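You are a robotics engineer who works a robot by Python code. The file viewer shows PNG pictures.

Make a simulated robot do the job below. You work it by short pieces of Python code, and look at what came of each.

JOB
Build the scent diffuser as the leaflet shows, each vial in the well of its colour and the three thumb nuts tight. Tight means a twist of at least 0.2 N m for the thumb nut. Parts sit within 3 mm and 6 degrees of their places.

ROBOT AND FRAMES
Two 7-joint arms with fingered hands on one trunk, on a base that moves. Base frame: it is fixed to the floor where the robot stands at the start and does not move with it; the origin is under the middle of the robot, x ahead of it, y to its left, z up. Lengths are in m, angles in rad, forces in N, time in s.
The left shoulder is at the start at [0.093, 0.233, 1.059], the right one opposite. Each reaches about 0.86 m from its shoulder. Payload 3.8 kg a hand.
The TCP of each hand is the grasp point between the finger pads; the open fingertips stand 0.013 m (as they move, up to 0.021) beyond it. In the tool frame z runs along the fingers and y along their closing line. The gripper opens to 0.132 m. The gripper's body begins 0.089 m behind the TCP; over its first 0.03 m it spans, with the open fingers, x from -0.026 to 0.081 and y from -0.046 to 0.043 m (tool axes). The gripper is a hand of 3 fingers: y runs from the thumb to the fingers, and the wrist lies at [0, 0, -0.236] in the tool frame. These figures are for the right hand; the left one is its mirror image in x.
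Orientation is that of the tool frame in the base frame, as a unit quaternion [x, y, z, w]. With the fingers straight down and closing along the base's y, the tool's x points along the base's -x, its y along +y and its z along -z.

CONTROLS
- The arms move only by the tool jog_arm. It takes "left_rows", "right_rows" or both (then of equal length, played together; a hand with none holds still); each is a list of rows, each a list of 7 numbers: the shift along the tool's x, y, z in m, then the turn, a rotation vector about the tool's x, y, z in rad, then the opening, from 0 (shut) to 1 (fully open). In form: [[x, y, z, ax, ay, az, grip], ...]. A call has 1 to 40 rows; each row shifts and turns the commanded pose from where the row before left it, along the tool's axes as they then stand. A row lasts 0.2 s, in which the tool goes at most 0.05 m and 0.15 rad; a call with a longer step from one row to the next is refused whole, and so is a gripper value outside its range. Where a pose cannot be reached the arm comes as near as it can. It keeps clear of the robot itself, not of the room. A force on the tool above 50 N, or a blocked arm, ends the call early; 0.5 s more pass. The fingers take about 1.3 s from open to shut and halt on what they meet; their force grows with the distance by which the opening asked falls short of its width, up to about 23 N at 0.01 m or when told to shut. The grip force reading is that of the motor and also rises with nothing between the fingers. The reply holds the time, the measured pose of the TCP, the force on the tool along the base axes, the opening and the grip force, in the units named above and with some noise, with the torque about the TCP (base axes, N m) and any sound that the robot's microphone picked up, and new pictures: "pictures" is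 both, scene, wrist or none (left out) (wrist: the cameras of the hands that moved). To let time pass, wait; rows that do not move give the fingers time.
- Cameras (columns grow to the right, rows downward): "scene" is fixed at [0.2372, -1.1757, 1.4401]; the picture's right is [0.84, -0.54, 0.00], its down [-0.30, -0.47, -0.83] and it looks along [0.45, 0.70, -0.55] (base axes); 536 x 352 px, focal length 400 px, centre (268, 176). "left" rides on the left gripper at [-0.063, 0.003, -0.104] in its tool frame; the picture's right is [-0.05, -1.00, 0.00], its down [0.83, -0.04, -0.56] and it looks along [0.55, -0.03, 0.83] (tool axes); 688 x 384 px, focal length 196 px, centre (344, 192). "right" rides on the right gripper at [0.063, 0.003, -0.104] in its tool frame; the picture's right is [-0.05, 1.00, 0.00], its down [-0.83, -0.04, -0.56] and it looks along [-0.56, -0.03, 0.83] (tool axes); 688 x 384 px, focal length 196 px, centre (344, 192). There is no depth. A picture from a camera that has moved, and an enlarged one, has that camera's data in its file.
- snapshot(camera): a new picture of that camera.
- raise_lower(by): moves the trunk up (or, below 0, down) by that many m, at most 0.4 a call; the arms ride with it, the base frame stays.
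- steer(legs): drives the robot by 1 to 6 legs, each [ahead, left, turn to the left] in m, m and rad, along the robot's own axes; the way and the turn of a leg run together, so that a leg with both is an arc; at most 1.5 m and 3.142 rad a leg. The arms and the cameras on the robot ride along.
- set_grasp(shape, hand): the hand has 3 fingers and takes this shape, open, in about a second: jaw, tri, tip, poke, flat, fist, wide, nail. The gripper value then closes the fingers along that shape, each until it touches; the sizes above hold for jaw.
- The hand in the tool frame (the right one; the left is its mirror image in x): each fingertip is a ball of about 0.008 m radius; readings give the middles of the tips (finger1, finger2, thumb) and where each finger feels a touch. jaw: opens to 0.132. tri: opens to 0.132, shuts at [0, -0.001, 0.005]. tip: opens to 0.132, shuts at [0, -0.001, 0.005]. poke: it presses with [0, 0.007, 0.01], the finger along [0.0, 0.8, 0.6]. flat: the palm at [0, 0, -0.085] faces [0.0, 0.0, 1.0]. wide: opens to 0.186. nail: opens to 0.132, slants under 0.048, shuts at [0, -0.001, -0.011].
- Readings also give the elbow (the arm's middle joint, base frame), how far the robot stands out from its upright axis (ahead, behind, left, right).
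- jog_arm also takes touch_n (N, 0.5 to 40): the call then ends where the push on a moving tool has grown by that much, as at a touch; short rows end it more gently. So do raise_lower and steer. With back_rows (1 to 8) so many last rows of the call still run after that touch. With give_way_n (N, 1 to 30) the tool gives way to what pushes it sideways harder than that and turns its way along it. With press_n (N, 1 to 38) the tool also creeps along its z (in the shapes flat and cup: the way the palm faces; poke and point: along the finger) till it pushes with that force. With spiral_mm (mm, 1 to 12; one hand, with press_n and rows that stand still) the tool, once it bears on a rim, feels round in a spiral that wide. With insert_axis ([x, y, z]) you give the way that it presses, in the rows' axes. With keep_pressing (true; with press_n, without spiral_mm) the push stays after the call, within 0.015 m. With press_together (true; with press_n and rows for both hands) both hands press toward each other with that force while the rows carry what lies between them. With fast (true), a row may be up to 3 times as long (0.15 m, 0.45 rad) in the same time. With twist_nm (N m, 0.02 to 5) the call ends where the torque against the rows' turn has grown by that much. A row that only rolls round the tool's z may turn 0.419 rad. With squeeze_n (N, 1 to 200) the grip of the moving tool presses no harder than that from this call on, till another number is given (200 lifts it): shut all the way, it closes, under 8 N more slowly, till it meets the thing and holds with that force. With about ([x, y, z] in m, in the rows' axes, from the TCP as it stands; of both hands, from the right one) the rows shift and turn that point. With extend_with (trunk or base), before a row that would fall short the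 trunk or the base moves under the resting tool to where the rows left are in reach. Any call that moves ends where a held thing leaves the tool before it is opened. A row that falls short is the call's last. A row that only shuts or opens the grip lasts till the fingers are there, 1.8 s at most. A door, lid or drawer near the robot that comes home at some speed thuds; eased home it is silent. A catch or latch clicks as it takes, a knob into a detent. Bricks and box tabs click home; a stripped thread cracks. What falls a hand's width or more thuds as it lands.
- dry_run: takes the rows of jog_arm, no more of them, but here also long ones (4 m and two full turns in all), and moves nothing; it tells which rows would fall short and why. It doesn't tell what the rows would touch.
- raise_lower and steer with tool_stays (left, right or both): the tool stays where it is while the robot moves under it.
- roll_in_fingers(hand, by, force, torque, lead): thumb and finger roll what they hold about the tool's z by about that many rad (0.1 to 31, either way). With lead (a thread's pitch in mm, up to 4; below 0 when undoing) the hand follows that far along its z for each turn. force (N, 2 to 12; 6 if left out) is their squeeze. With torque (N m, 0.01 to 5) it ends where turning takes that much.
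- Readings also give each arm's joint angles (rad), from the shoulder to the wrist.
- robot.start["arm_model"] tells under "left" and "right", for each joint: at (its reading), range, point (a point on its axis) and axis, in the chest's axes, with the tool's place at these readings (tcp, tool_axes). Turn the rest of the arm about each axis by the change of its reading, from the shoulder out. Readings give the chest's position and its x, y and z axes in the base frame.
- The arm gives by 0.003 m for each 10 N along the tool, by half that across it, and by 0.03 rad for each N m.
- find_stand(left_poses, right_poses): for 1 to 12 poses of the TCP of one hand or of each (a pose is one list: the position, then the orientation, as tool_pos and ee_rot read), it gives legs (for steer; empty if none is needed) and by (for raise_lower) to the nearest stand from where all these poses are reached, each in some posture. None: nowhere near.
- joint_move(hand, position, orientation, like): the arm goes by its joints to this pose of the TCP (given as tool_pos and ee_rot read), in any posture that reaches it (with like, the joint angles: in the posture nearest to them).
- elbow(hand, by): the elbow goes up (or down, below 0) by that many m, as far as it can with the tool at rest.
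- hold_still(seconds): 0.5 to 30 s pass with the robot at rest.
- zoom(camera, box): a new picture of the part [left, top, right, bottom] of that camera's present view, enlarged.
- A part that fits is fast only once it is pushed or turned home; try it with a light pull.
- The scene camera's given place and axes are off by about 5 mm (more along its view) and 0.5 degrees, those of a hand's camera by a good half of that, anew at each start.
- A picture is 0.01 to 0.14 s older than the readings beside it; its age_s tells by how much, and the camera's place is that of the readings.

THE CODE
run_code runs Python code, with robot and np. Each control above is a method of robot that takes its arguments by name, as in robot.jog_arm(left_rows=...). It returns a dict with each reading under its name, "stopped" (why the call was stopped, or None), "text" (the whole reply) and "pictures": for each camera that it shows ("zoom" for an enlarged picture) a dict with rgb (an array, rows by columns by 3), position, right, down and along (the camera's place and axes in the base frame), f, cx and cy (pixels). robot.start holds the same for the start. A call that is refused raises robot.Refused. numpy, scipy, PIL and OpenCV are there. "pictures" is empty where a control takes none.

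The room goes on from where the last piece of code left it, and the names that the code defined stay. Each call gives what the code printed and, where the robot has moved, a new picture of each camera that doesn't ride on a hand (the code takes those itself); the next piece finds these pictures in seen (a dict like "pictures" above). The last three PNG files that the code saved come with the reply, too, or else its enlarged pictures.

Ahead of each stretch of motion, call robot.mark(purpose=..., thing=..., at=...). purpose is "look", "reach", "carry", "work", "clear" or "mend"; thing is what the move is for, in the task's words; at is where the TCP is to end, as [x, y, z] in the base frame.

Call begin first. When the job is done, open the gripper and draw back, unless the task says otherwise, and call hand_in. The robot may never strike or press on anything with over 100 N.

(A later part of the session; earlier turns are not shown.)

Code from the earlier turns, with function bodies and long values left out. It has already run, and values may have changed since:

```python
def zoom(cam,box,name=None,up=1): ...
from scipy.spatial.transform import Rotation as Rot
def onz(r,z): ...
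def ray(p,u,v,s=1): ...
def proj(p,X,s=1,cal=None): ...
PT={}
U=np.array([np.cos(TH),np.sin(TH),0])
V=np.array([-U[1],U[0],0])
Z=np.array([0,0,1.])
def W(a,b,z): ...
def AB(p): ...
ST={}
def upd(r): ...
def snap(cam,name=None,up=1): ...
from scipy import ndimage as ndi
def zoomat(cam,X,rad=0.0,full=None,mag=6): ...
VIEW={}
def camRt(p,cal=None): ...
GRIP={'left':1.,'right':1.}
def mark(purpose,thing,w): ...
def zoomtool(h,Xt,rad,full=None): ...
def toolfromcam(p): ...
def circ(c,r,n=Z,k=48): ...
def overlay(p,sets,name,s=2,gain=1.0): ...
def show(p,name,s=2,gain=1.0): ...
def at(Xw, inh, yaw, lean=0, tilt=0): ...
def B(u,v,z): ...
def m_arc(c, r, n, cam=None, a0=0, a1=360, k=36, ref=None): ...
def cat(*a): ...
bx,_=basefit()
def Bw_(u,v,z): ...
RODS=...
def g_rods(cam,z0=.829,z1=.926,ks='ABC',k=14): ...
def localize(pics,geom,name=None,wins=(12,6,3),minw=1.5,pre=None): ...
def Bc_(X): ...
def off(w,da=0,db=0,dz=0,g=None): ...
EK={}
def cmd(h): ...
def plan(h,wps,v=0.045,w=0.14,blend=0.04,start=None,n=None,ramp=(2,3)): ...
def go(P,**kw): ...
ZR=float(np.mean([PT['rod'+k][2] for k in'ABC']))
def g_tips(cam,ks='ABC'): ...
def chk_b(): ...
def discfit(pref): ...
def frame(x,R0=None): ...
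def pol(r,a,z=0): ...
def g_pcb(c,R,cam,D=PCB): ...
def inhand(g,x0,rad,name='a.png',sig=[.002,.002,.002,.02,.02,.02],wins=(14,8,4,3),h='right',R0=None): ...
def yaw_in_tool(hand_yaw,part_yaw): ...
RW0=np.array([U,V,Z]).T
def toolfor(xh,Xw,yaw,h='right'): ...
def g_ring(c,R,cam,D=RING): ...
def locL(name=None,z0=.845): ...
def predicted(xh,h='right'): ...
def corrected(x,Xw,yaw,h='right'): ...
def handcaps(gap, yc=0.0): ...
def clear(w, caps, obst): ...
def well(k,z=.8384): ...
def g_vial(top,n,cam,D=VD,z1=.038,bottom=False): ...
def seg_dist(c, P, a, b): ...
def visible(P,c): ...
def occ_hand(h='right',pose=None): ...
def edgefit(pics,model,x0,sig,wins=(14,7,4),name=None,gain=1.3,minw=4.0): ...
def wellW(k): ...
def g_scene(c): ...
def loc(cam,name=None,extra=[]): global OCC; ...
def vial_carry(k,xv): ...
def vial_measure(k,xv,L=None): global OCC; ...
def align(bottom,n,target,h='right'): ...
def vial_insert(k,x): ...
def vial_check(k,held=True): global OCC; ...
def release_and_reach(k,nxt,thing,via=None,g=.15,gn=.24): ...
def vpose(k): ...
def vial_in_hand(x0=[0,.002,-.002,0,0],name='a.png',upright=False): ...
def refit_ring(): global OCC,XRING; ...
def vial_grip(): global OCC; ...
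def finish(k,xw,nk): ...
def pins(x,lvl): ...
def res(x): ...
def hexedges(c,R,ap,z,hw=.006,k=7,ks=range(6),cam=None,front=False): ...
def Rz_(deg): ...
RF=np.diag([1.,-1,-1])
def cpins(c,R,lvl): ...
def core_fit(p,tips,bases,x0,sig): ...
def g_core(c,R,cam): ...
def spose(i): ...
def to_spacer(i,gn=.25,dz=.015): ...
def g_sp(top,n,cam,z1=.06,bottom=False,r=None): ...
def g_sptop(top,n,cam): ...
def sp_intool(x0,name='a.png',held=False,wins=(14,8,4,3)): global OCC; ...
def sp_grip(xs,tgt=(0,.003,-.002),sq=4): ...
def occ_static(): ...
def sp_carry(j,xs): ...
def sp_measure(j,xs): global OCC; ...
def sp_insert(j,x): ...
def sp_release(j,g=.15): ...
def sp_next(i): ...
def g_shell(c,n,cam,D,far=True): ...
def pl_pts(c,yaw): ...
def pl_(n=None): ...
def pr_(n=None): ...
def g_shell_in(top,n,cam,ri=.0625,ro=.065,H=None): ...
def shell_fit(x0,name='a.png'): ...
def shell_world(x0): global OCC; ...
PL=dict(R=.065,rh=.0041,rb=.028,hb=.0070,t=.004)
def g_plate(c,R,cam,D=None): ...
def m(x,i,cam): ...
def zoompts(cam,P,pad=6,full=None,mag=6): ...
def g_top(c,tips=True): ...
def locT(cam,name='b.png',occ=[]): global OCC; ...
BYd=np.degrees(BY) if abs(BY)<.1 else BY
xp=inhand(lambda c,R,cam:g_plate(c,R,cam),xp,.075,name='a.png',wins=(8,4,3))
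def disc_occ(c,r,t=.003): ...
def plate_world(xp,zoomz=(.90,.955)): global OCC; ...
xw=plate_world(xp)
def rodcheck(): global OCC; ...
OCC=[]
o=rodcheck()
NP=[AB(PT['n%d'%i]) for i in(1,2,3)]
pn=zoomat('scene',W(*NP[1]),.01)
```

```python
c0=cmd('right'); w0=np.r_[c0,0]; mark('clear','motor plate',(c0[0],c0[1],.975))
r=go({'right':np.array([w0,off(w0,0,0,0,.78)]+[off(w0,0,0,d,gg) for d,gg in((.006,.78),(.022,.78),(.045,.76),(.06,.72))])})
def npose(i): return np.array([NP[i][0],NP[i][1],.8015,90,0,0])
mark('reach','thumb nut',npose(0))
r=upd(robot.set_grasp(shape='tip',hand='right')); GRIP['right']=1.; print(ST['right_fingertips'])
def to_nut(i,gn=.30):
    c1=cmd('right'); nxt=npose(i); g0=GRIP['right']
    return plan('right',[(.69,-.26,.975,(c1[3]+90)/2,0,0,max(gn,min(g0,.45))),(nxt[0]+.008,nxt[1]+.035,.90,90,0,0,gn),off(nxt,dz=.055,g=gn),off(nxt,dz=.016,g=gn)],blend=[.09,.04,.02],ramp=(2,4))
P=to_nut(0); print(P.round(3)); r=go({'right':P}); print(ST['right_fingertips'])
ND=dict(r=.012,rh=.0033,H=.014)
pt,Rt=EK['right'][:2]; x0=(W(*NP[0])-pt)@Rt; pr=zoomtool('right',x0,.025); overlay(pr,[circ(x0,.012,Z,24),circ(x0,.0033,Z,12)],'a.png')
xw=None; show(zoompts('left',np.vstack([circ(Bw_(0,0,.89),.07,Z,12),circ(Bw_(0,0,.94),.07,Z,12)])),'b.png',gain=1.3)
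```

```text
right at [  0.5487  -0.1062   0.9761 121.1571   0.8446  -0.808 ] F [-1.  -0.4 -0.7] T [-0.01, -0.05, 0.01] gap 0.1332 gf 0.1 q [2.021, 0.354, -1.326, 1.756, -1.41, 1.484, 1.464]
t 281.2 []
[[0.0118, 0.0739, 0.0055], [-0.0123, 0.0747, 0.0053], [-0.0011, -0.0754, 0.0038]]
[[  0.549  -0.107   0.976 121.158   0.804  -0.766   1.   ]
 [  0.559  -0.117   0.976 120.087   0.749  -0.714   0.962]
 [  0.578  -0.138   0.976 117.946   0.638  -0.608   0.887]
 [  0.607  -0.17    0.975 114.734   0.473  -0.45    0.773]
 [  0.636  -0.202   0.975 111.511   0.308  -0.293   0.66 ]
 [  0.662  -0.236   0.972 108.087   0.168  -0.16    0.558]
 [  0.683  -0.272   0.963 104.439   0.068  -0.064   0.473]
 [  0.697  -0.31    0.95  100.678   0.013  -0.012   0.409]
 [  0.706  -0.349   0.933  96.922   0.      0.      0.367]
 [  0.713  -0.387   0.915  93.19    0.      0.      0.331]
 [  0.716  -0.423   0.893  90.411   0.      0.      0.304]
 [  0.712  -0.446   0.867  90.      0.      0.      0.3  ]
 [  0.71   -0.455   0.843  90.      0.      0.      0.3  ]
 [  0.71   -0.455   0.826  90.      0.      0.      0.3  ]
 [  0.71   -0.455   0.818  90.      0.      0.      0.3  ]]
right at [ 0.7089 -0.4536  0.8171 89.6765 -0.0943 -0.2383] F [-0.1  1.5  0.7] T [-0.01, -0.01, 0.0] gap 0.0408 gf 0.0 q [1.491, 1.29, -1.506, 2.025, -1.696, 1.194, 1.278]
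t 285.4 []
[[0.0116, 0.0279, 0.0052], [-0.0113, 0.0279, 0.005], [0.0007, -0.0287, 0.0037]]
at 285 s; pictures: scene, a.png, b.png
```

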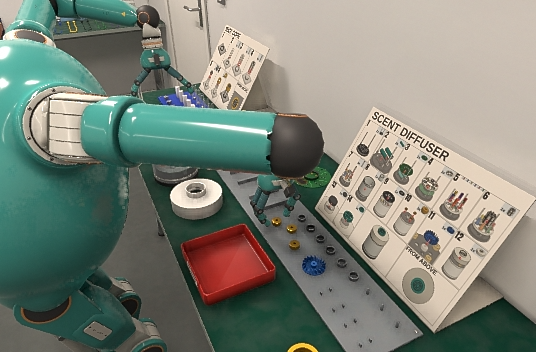

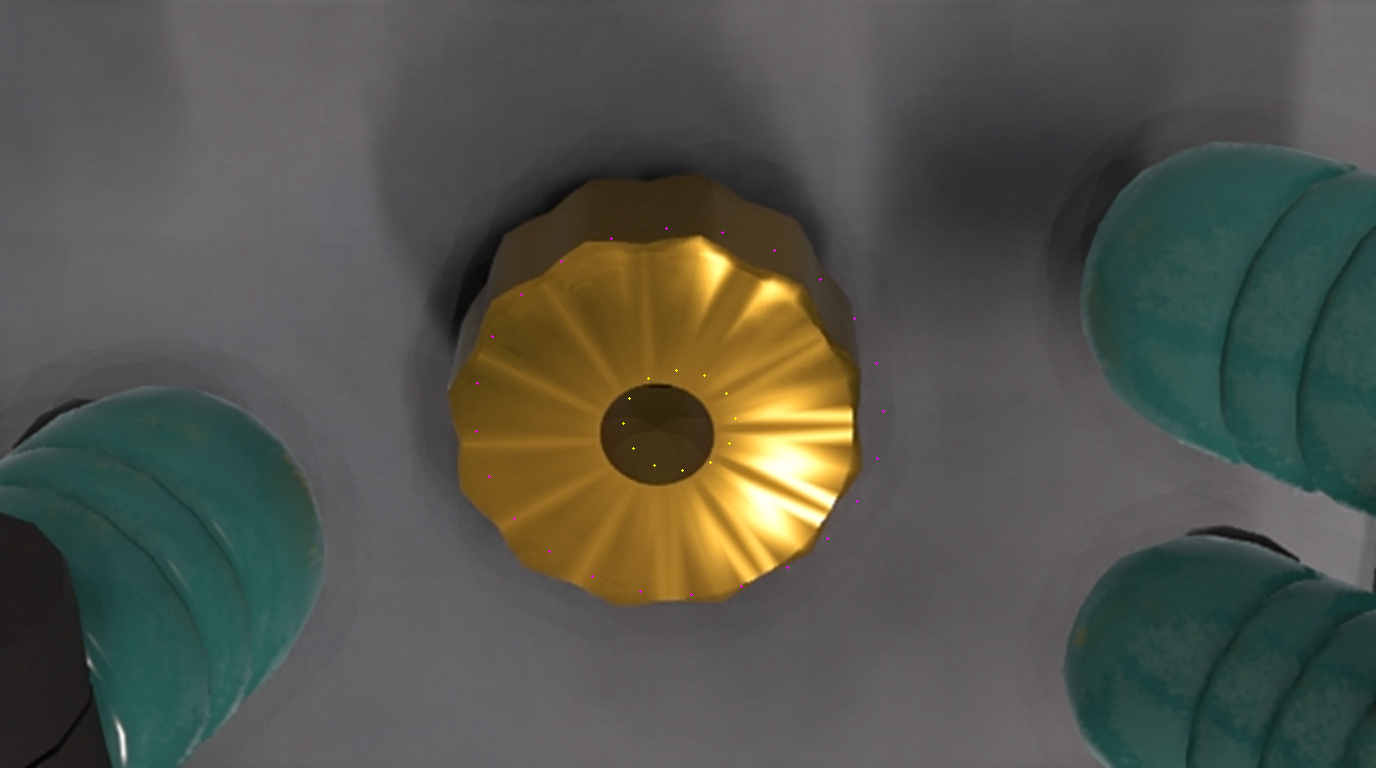

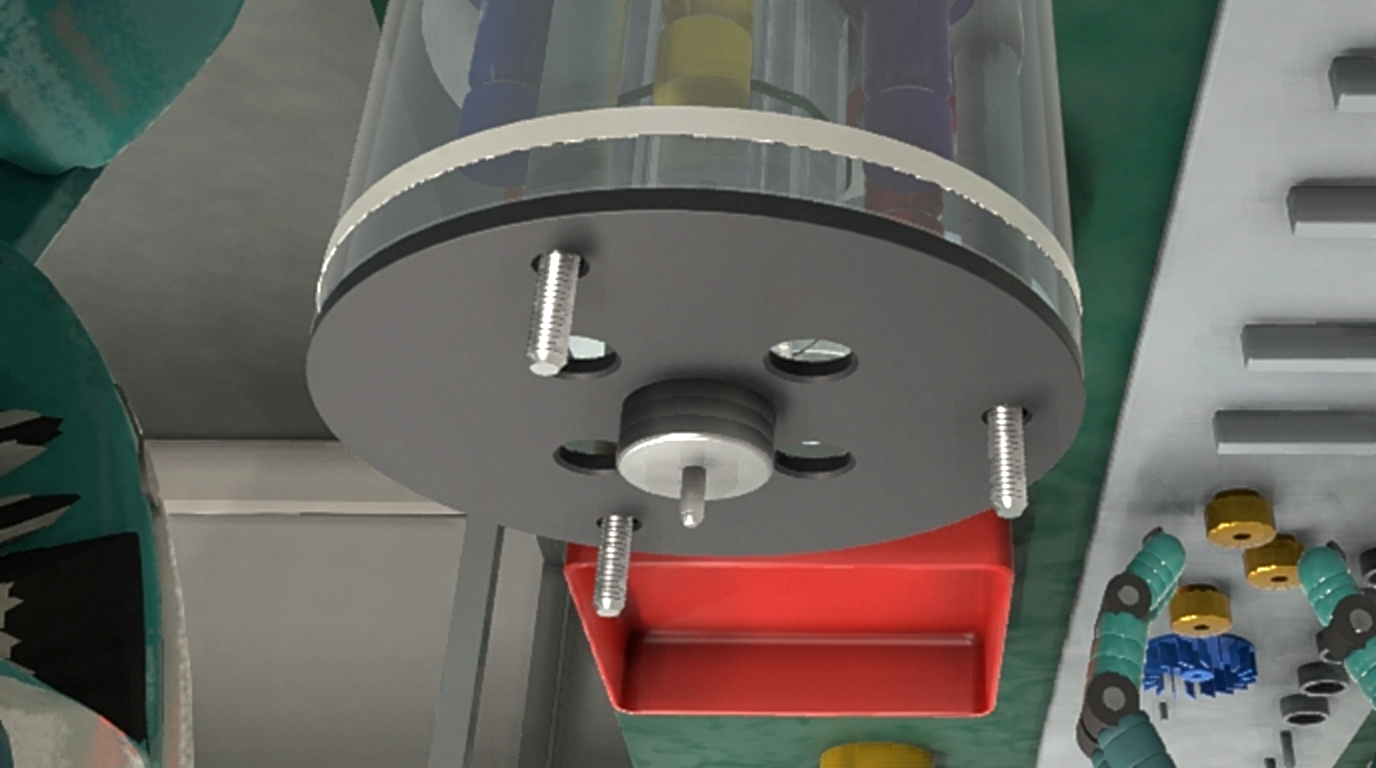

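```python
def g_nuttop(c,n,cam,ph=0.,r=.0118,rh=.0033,ref=np.array([1.,0,0])):
    P,N,T=m_arc(c,1.,n,cam,k=72,ref=ref); t=np.radians(np.arange(72)*5.); rr=r+.00025*np.cos(12*(t-ph))
    return cat((c+N*rr[:,None],N,T),m_arc(c,rh,n,cam,k=24,ref=ref))
def nut_intool(x0,name='a.png',held=False,sz=.001):
    global OCC
    pr=zoomtool('right',np.array(x0[:3]),.025); cam=camRt(pr)[1]; OCC=occ_hand(pose=(np.zeros(3),np.eye(3))) if held else []
    # start from the dark bore
    im=np.asarray(pr['rgb']).astype(float); u0=proj(pr,np.array(x0[:3])); u0=np.ravel(u0); g=ndi.gaussian_filter(im[...,0],9)-ndi.gaussian_filter(im[...,0],30)
    yy,xx=np.mgrid[:g.shape[0],:g.shape[1]]; g[np.hypot(xx-u0[0],yy-u0[1])>45]=1e9; v,u=np.unravel_index(g.argmin(),g.shape); c=onz(ray(pr,u,v),x0[2])
    best=None
    for ph in np.radians([0,10,20]):
        def m(x,i,cam):
            n=np.array([x[3],x[4],-1.]);n/=np.linalg.norm(n); return g_nuttop(x[:3],n,cam,x[5],ND['r'],ND['rh'])
        o=edgefit([pr],m,[*c,0,0,ph],[.001,.001,sz,.02 if held else .004,.02 if held else .004,.1],wins=(8,4,3),minw=1.5)
        if best is None or o[2][0]>best[2][0]: best=o
    x,sd,q=best
    if name: Pm=m(x,0,cam)[0]; overlay(pr,[Pm[visible(Pm,cam)]],name)
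    OCC=[]; print('nut in tool',x[:3],np.degrees(x[3:5]).round(2),(sd[:3]*1000).round(2),q); return x
ND['r']=.0118; print(x0); xn=nut_intool(x0)
```

```text
[ 0.0004 -0.001   0.0169]
nut in tool [-0.0003 -0.0024  0.0166] [-0.01  0.02] [0.21 0.05 0.37] (0.51, 0.58, [96])
at 285 s; pictures: a.png
```

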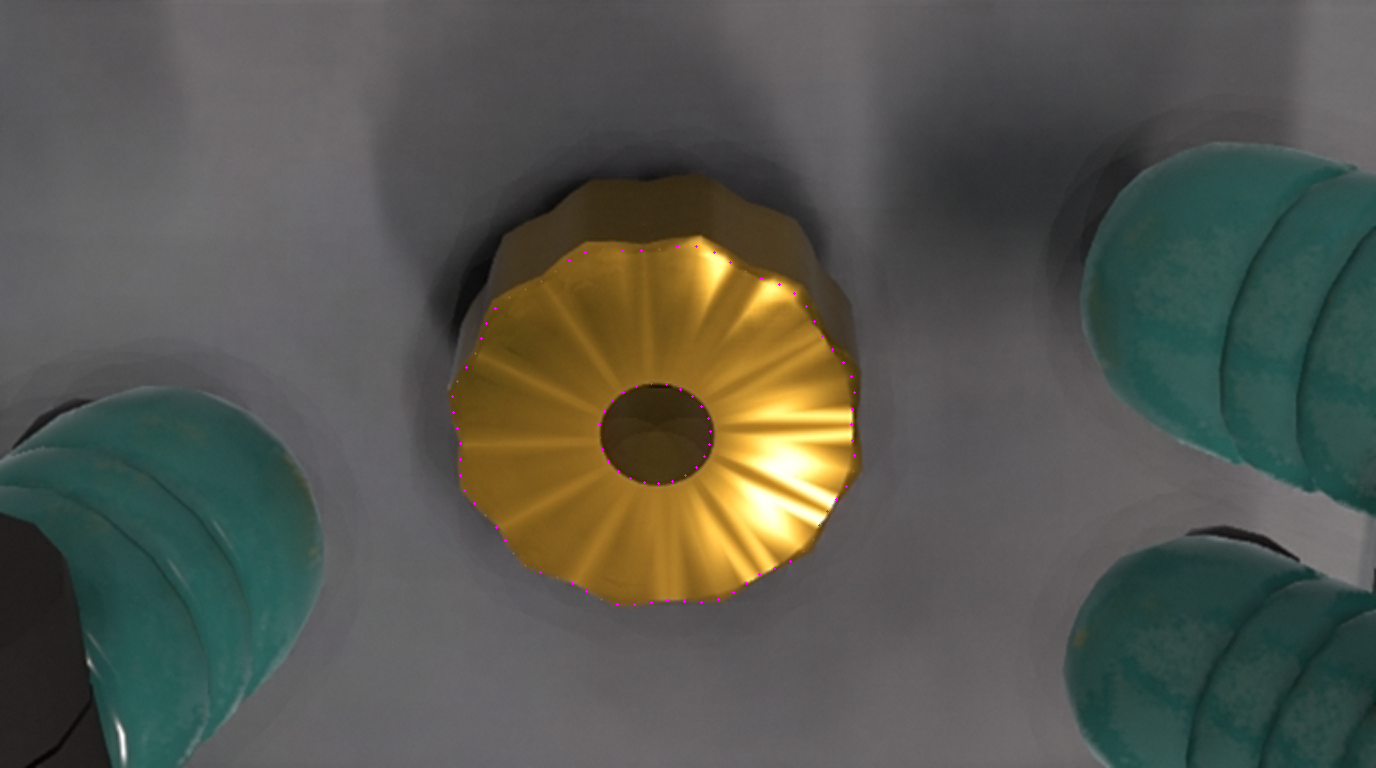

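```python
def nut_grip(xn,tgt=(0,.0012,.0012),sq=7):
    w0=np.r_[cmd('right'),GRIP['right']]; d=AB(EK['right'][1]@(xn[:3]-tgt)); w1=off(w0,*d)
    r=go({'right':np.array([w0,off(w0,d[0]*.8,d[1]*.8,d[2]*.5,.28),off(w1,g=.25),off(w1,g=0)])},squeeze_n=sq); print(ST['right_fingertips']); return r
r=nut_grip(xn); xn=nut_intool([0,.0012,.0012],held=True)
show(zoomat('left',W(*NP[0]),.02),'b.png',gain=1.3)
```

```text
right at [ 0.7129 -0.4542  0.8008 89.6765 -0.0943 -0.2383] F [-0.4 -0.1  2.6] T [0.02, 0.03, 0.01] gap 0.0194 gf 0.1 q [1.464, 1.265, -1.515, 1.991, -1.723, 1.173, 1.271]
t 286.9 ['right_touch: [[0.0076, 0.0115, 0.0046], [-0.0107, 0.0141, 0.0113], [0.0014, -0.0146, 0.0091]]']
[[0.0124, 0.0172, 0.005], [-0.0119, 0.0175, 0.0049], [-0.0002, -0.0201, 0.004]]
nut in tool [-0.0008  0.0017  0.001 ] [0.09 0.44] [0.27 0.05 0.45] (0.55, 0.55, [96])
at 287 s; pictures: scene, a.png, b.png
```

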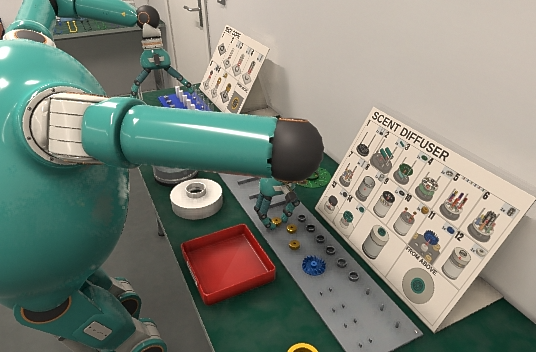

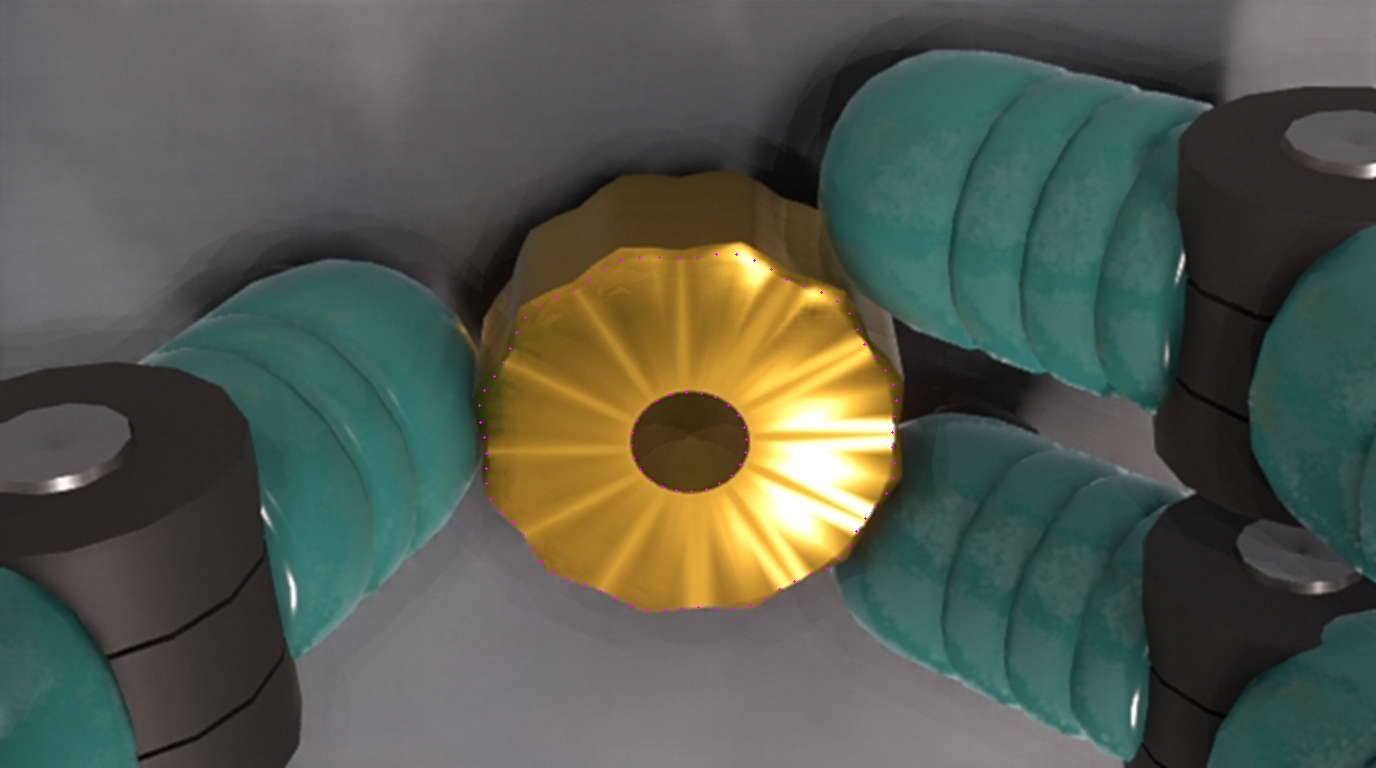

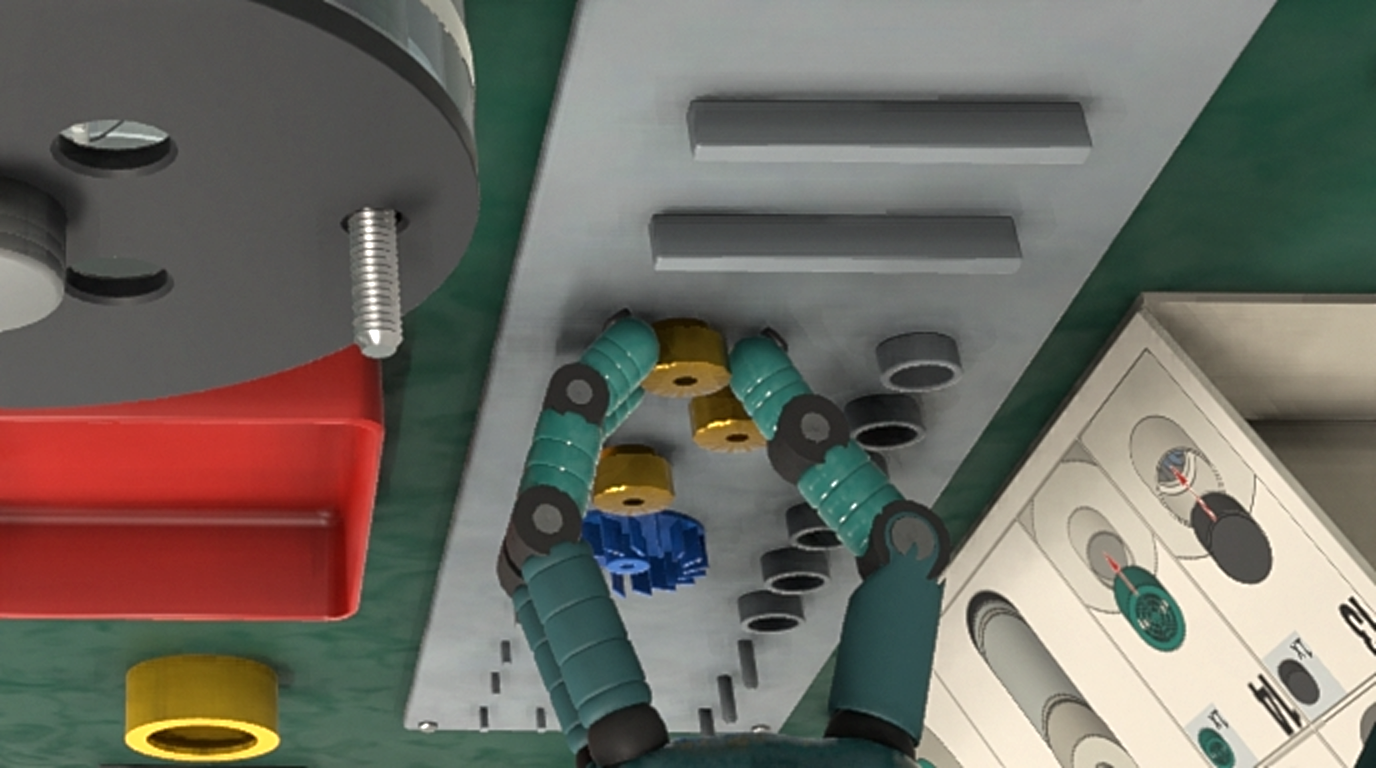

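```python
w0=np.r_[cmd('right'),0]
r=go({'right':np.array([w0,off(w0,dz=.0011),off(w0,dz=.0011),off(w0,dz=.0011)])},squeeze_n=8); print(ST['right_fingertips'])
xn=nut_intool([-.0008,.0015,.002],held=True)
```

```text
right at [ 0.7112 -0.4547  0.8011 89.6765 -0.0943 -0.2383] F [ 0.9  0.6 -0.1] T [-0.02, 0.0, 0.02] gap 0.0161 gf 5.6 q [1.466, 1.267, -1.513, 1.993, -1.721, 1.175, 1.271]
t 287.8 ['left_mean force: [0.15, 0.0, -0.09]', 'right_mean force: [-0.16, -0.07, -0.17]', 'right_touch: [[0.0083, 0.0089, 0.0047], [-0.009, 0.0105, 0.0046], [-0.0011, -0.0111, 0.0048]]']
[[0.0127, 0.0149, 0.0051], [-0.0125, 0.0162, 0.0053], [-0.0011, -0.0167, 0.0045]]
nut in tool [-0.0013  0.0015  0.0016] [0.37 0.52] [0.26 0.05 0.44] (0.6, 0.48, [85])
at 288 s; pictures: scene, a.png
```

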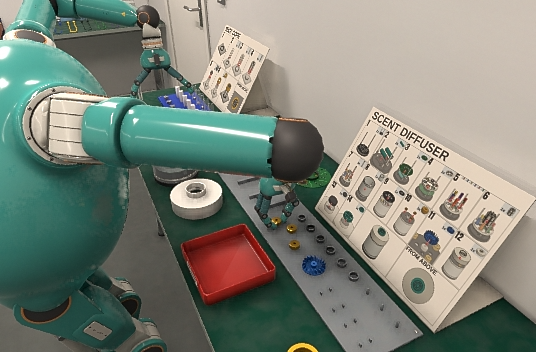

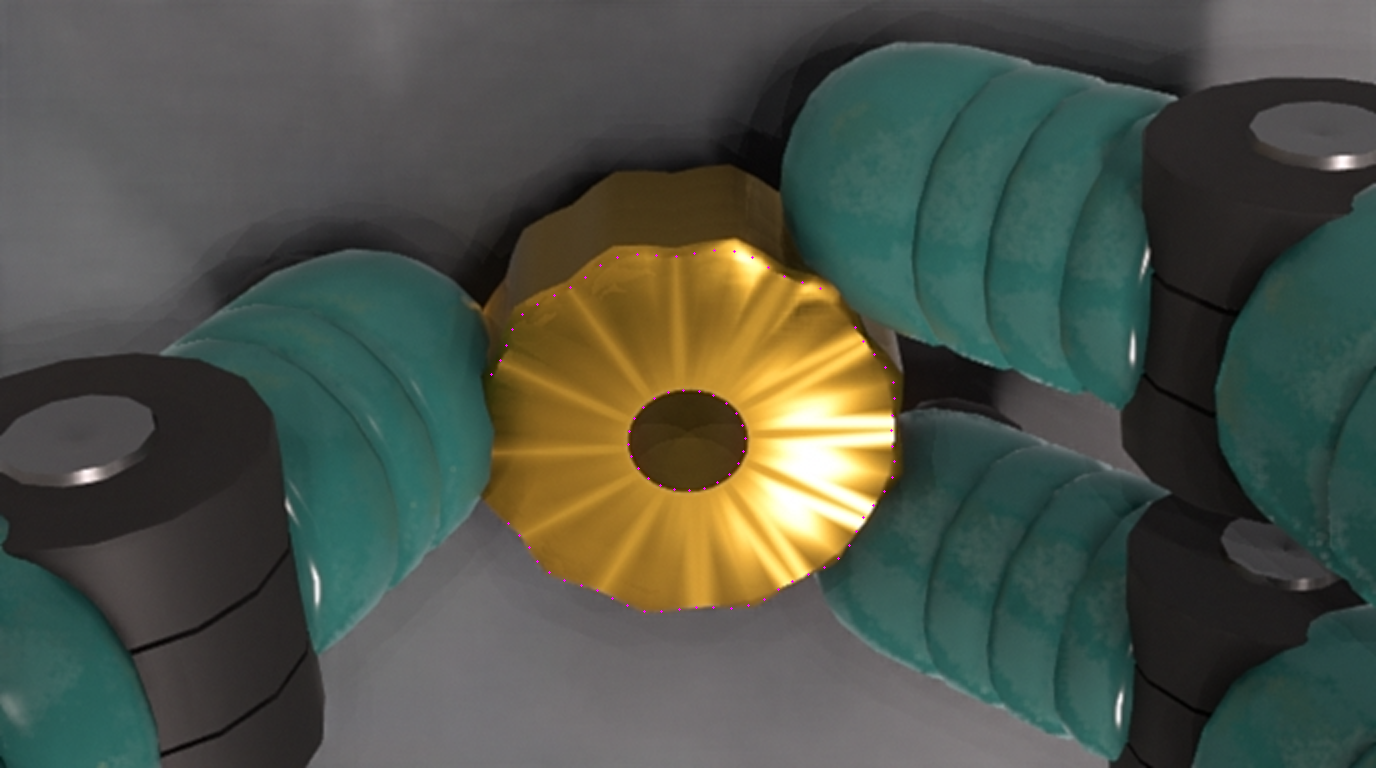

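```python
NY=dict(A=105,B=80,C=178)
def nut_carry(j,xn):
    yw=NY[j]; a,b,_=B(*RODS[j],0); hv=at((a,b,ZR+.007+ND['H']),xn[:3],yw)
    mark('carry','thumb nut',(hv[0],hv[1],.942)); c1=cmd('right')
    P=plan('right',[off(c1,0,0,.09),(.70,max(c1[1]+.15,-.30),.975,(90+yw)/2,0,0),(hv[0]+.004,hv[1]-.008,.98,yw,0,0),hv],blend=[.05,.09,.02],ramp=(3,4))
    assert all(p[2]>.965 or np.hypot(p[0]-hv[0],p[1]-hv[1])<.008 for p in P if np.hypot(p[0]-bx[0],p[1]-bx[1])<.12)
    return go({'right':P})
CPL=Bw_(0,0,.914); RPL=Rz_(BYd)
def g_deck(c,rods='ABC'):
    G=[g_plate(CPL,RPL,c),m_arc(CPL-Z*.004,PL['R'],Z,c,-75,75,k=30),m_arc(CPL+Z*.010,.013,Z,c,k=24)]
    if rods: G+=[g_rods(c,.916,.927,ks=rods,k=10),g_tips(c,rods)]
    return cat(*G)
NUTS=[]
def deck_occ(): return [(CPL+Z*.004,CPL+Z*.005,.0125)]+[(Bw_(*RODS[k],.919),Bw_(*RODS[k],.923),.013) for k in NUTS]
def locD(cam,name=None,occ=[],wins=(12,7,4,3)):
    global OCC
    OCC=occ_hand()+deck_occ()+occ; f=snap(cam); rods=''.join(k for k in 'ABC' if k not in NUTS)
    p=zoompts(cam,np.vstack([circ(CPL-Z*.005,.067,Z,16),circ(CPL+Z*.018,.056,Z,16)]),full=f); localize([p],lambda c,i:g_deck(c,rods),name=[name],wins=wins,minw=1.2); OCC=[]; return p
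# the plate's own pose on the rods, while nothing covers it
pl_=locT('left',None,occ=disc_occ(CPL-Z*.002,.066)); OCC=deck_occ(); pd=zoompts('left',np.vstack([circ(CPL-Z*.005,.067,Z,16),circ(CPL+Z*.018,.056,Z,16)]))
localize([pd],lambda c,i:cat(g_rods(c,.916,.927,k=10),g_tips(c)),wins=(6,3))
x,sd,q=edgefit([pd],lambda x,i,c:cat(g_plate(*frame(x),c),m_arc(x[:3]-Z*.004,PL['R'],Z,c,-75,75,k=30)),[*CPL,np.radians(BYd),0,0],[.0004,.0004,.0005,.005,.003,.003],wins=(6,3),name=['c.png'],minw=1.2); OCC=[]
print('plate',Bc_(x[:3]),np.degrees(x[3:]),q); CPL,RPL=frame(np.r_[x[:4],0,0])
r=nut_carry('A',xn); xn=nut_intool(xn,held=True,name=None)
pt,Rt=EK['right'][:2]; top=pt+Rt@xn[:3]; me=[(top-Z*.005,top-Z*.007,.014)]
locD('left','b.png',me); Rz0=locD('right','a.png',me); pt,Rt=toolfromcam(Rz0); top=pt+Rt@xn[:3]; print('top - rod tip',AB(top-Bw_(*RODS['A'],ZR)))
```

```text
view left [ 0.63  0.97  0.84 -0.46  0.37 -0.04] sd [0.43 0.44 0.45 1.36 1.36 1.4 ] (0.5, 0.57, [209])
view left [ 0.81  0.62 -0.1  -0.13  0.07  0.72] sd [0.35 0.36 0.47 1.24 1.23 1.18] (0.75, 0.44, [114])
plate [ 0.0003 -0.0002  0.9137] [-1.3656 -0.0344 -0.109 ] (0.81, 0.3, [227])
right at [  0.5349  -0.0587   0.9517 104.9216  -0.2486   0.0619] F [ 0.4  0.5 -0.5] T [0.04, 0.01, 0.0] gap 0.0162 gf 5.9 q [2.035, 0.178, -1.37, 1.553, -1.419, 1.463, 1.712]
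t 291.4 ['right_touch: [[0.0079, 0.01, 0.0048], [-0.0095, 0.011, 0.0045], [-0.0013, -0.0113, 0.0031]]']
nut in tool [-0.0011  0.0016  0.0011] [0.2  0.95] [0.28 0.05 0.46] (0.62, 0.47, [90])
view left [ 0.85  0.65 -0.24  0.13 -0.02  0.17] sd [0.35 0.27 0.31 1.04 1.14 1.04] (0.74, 0.47, [268])
view right [ 0.19 -0.13  0.95  0.12  0.25 -0.32] sd [0.25 0.23 0.21 1.54 1.47 1.44] (0.61, 0.28, [202])
top - rod tip [ 0.0004 -0.0001  0.0196]
at 291 s; pictures: scene, c.png, b.png, a.png
```

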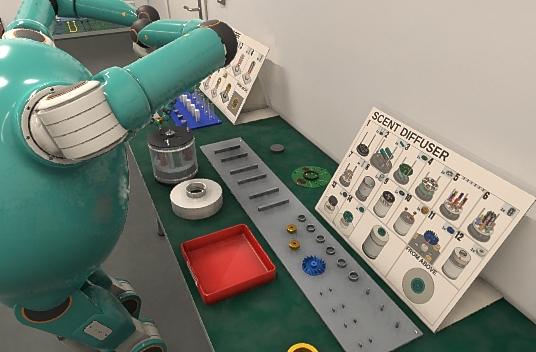

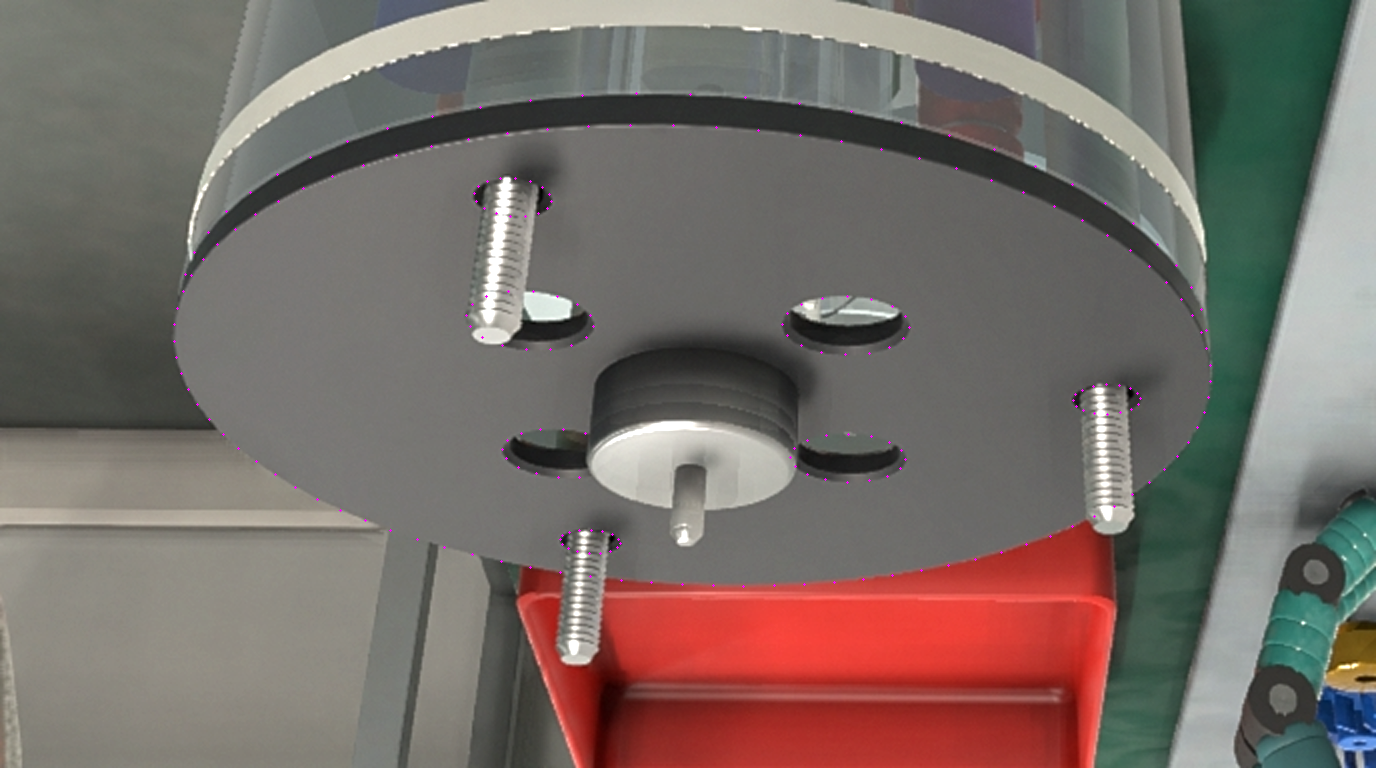

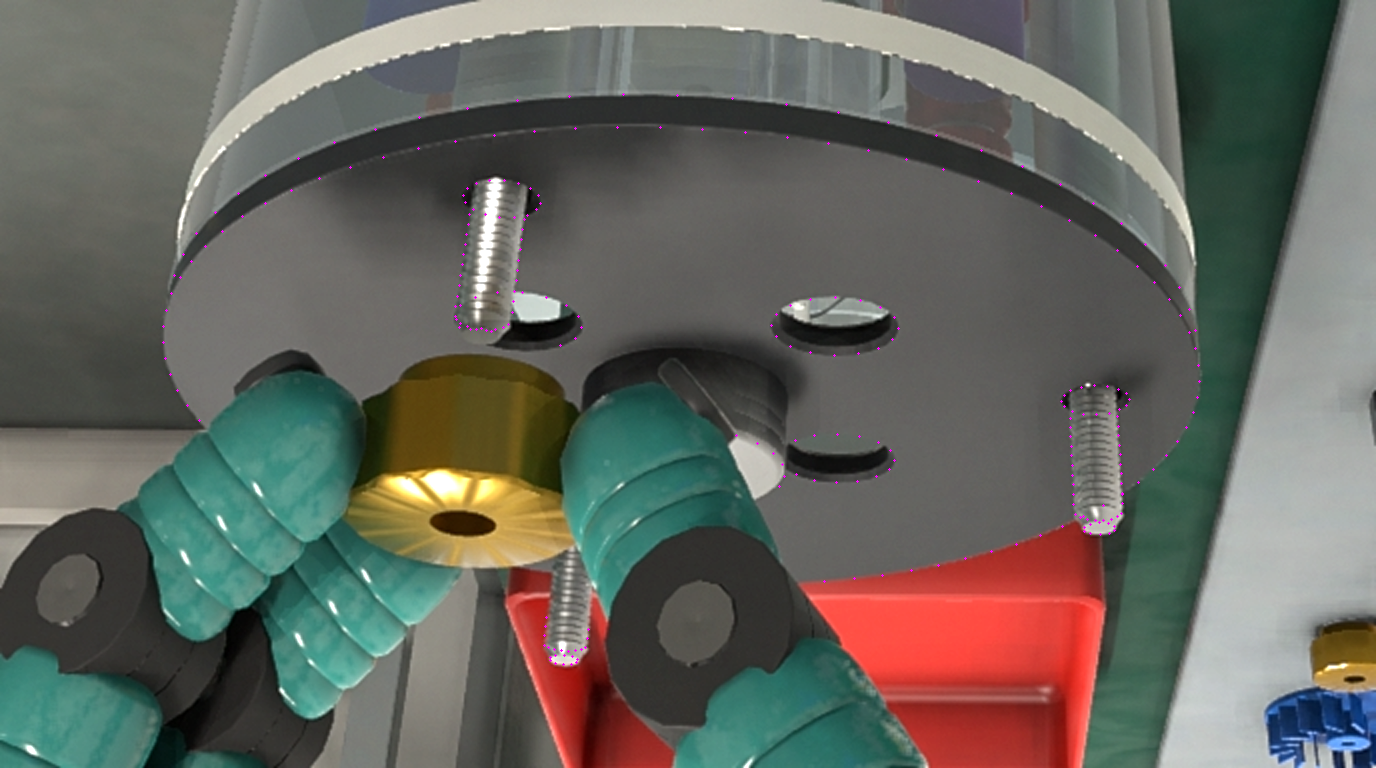

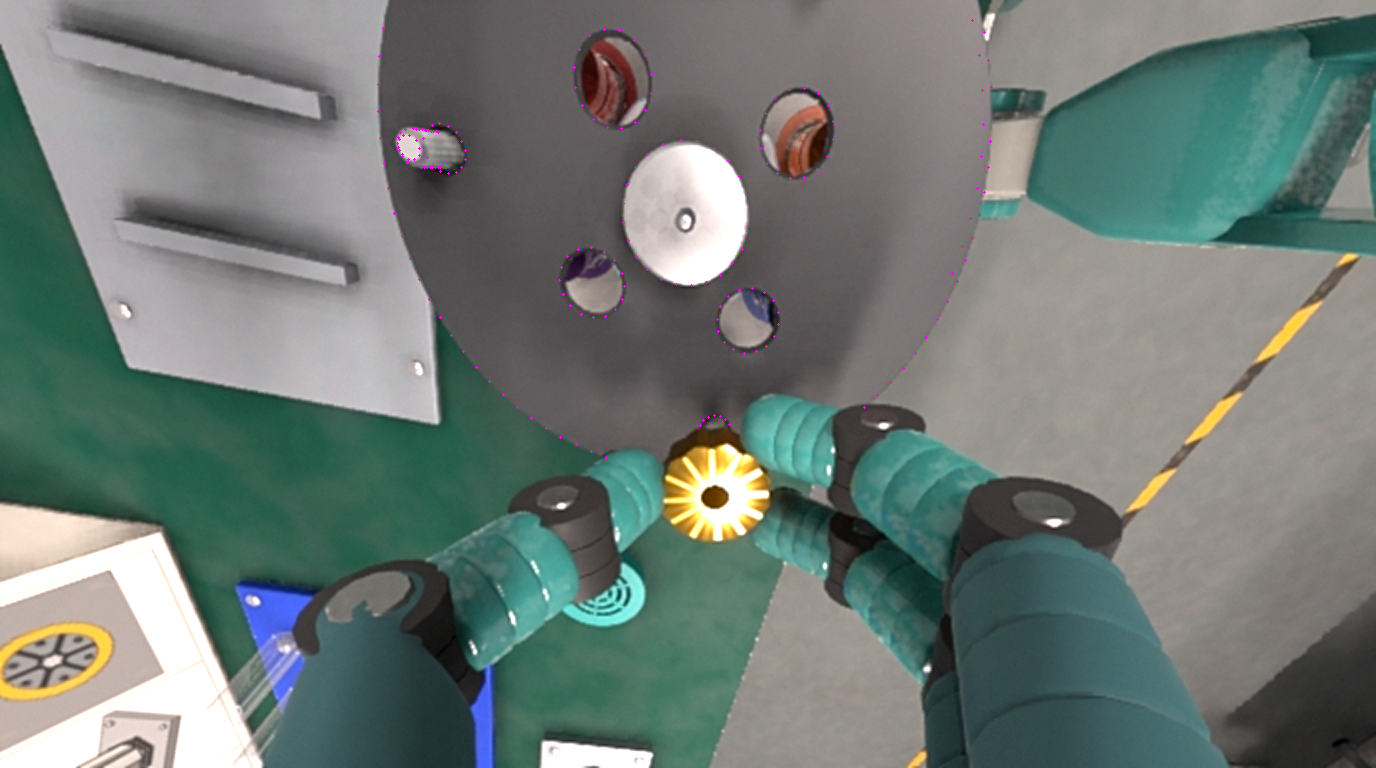

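```python
ND['rc']=.0085
def nut_world(j,xn,free=False,held=True,top=None,locate=True):
    global OCC
    pt,Rt=EK['right'][:2]
    if top is None: top=pt+Rt@xn[:3]
    me=[(top-Z*.005,top-Z*.007,.014)]
    if locate: locD('left',None,me)
    Rz0=locD('right',None,me); pt,Rt=toolfromcam(Rz0)
    if held: top=pt+Rt@xn[:3]
    pics=[zoomat('right',top,.02),zoomat('left',top-Z*.008,.01)]; OCC=occ_hand(pose=(pt,Rt))
    def m(x,i,cam):
        n=Z+x[3]*U+x[4]*V; n/=np.linalg.norm(n); G=[m_arc(x[:3],ND['rh'],n,cam,k=30),m_arc(x[:3],.0119,n,cam,*((0,360) if i==0 else(115,245)),k=40)]
        if i==1: G+=[m_arc(x[:3]-n*x[5],x[6],n,cam,-75,75,k=24)]
        return cat(*G)
    x,sd,q=edgefit(pics,m,[*top,0,0,ND['H'],ND['rc']],[.001,.001,.0015,.015,.015,.001 if free else 1e-4,.001 if free else 1e-4],wins=(12,7,4),name=['a.png','b.png'],minw=1.5); OCC=[]
    n=Z+x[3]*U+x[4]*V; bot=x[:3]-n*x[5]; print('top - rod tip',AB(x[:3]-Bw_(*RODS[j],ZR)),'foot',AB(bot-Bw_(*RODS[j],ZR)),'tilt',np.degrees(x[3:5]).round(2),x[5:],(sd*1000).round(2),q,'in hand',(x[:3]-pt)@Rt); return x,(x[:3]-pt)@Rt
xw,xh=nut_world('A',xn,free=True)
```

```text
view left [ 0.99  0.73 -0.32  0.45 -0.39  0.46] sd [0.35 0.28 0.32 1.06 1.13 1.04] (0.73, 0.45, [265])
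view right [ 0.2  -0.2   1.01  0.29  0.35 -0.68] sd [0.25 0.23 0.22 1.54 1.48 1.46] (0.62, 0.38, [201])
top - rod tip [ 0.0005 -0.0004  0.0199] foot [ 0.0008 -0.0003  0.0058] tilt [-1.06 -0.35] [0.014  0.0085] [0.05 0.05 0.06 7.59 6.81 0.24 0.37] (0.66, 0.44, [67, 93]) in hand [-0.0008  0.0016  0.0008]
at 291 s; pictures: a.png, b.png
```

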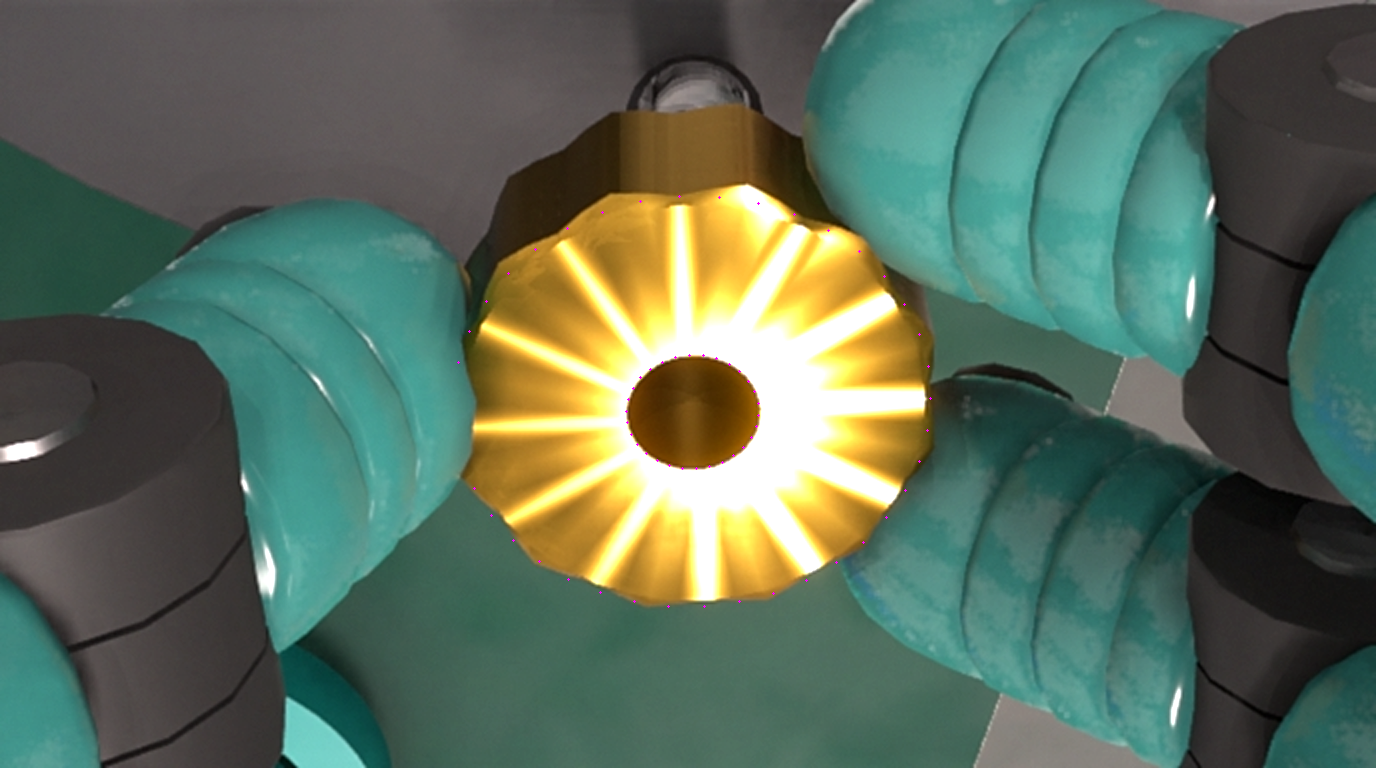

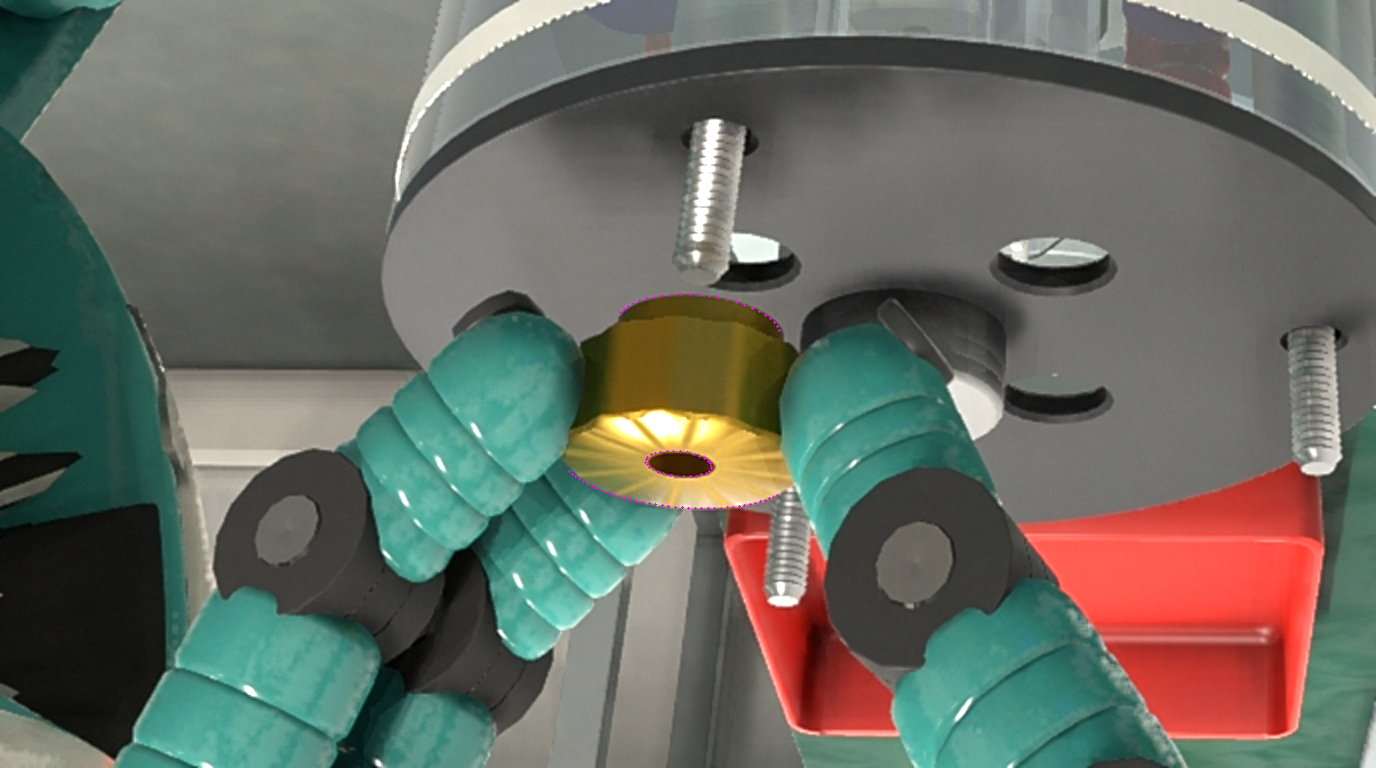

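```python
def nut_lower(j,x,tn=2.5):
    n=Z+x[3]*U+x[4]*V; bot=x[:3]-n*x[5]; d=AB(Bw_(*RODS[j],ZR+.002)-bot); w0=np.r_[cmd('right'),0]; w1=off(w0,*d); w1[4:6]=0
    r=go({'right':np.array([w0,(w0+w1)/2,w1]+[off(w1,0,0,-s) for s in(.002,.004,.006,.008,.010,.012,.014,.016,.018)])},touch_n=tn)
    zb=cmd('right')[2]-w1[2]+ZR+.002; print('foot at',round(zb,4)); return r,zb
r,zb=nut_lower('A',xw); xw,xh=nut_world('A',np.r_[xh,0,0])
```

```text
right at [  0.5341  -0.0594   0.9332 104.9216  -0.2486   0.0619] F [0.3 0.9 0.5] T [-0.01, 0.03, -0.03] gap 0.0165 gf 6.3 q [2.009, 0.168, -1.398, 1.559, -1.447, 1.435, 1.719]
t 294.3 ['right_touch: [[0.0067, 0.0098, 0.0056], [-0.0093, 0.0113, 0.0048], [-0.0022, -0.0107, 0.0038]]', "stopped in row 11 (right hand): the force on the tool changed by as much as was asked; the commanded pose now lies on the row's line, as far along as the tool got"]
foot at 0.9167
view left [ 0.85  0.49 -0.34  0.02  0.09  0.38] sd [0.39 0.26 0.38 1.02 1.17 1.13] (0.76, 0.29, [234])
view right [ 0.11 -0.23  0.78  0.08  0.22 -0.26] sd [0.23 0.21 0.19 1.54 1.47 1.44] (0.6, 0.27, [189])
top - rod tip [-0.0003 -0.0001  0.0014] foot [-0.0001  0.     -0.0126] tilt [-0.73 -0.38] [0.014  0.0085] [0.05 0.05 0.06 8.01 7.31 0.08 0.09] (0.65, 0.43, [67, 94]) in hand [-0.0015  0.0015  0.0005]
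at 294 s; pictures: scene, a.png, b.png
```

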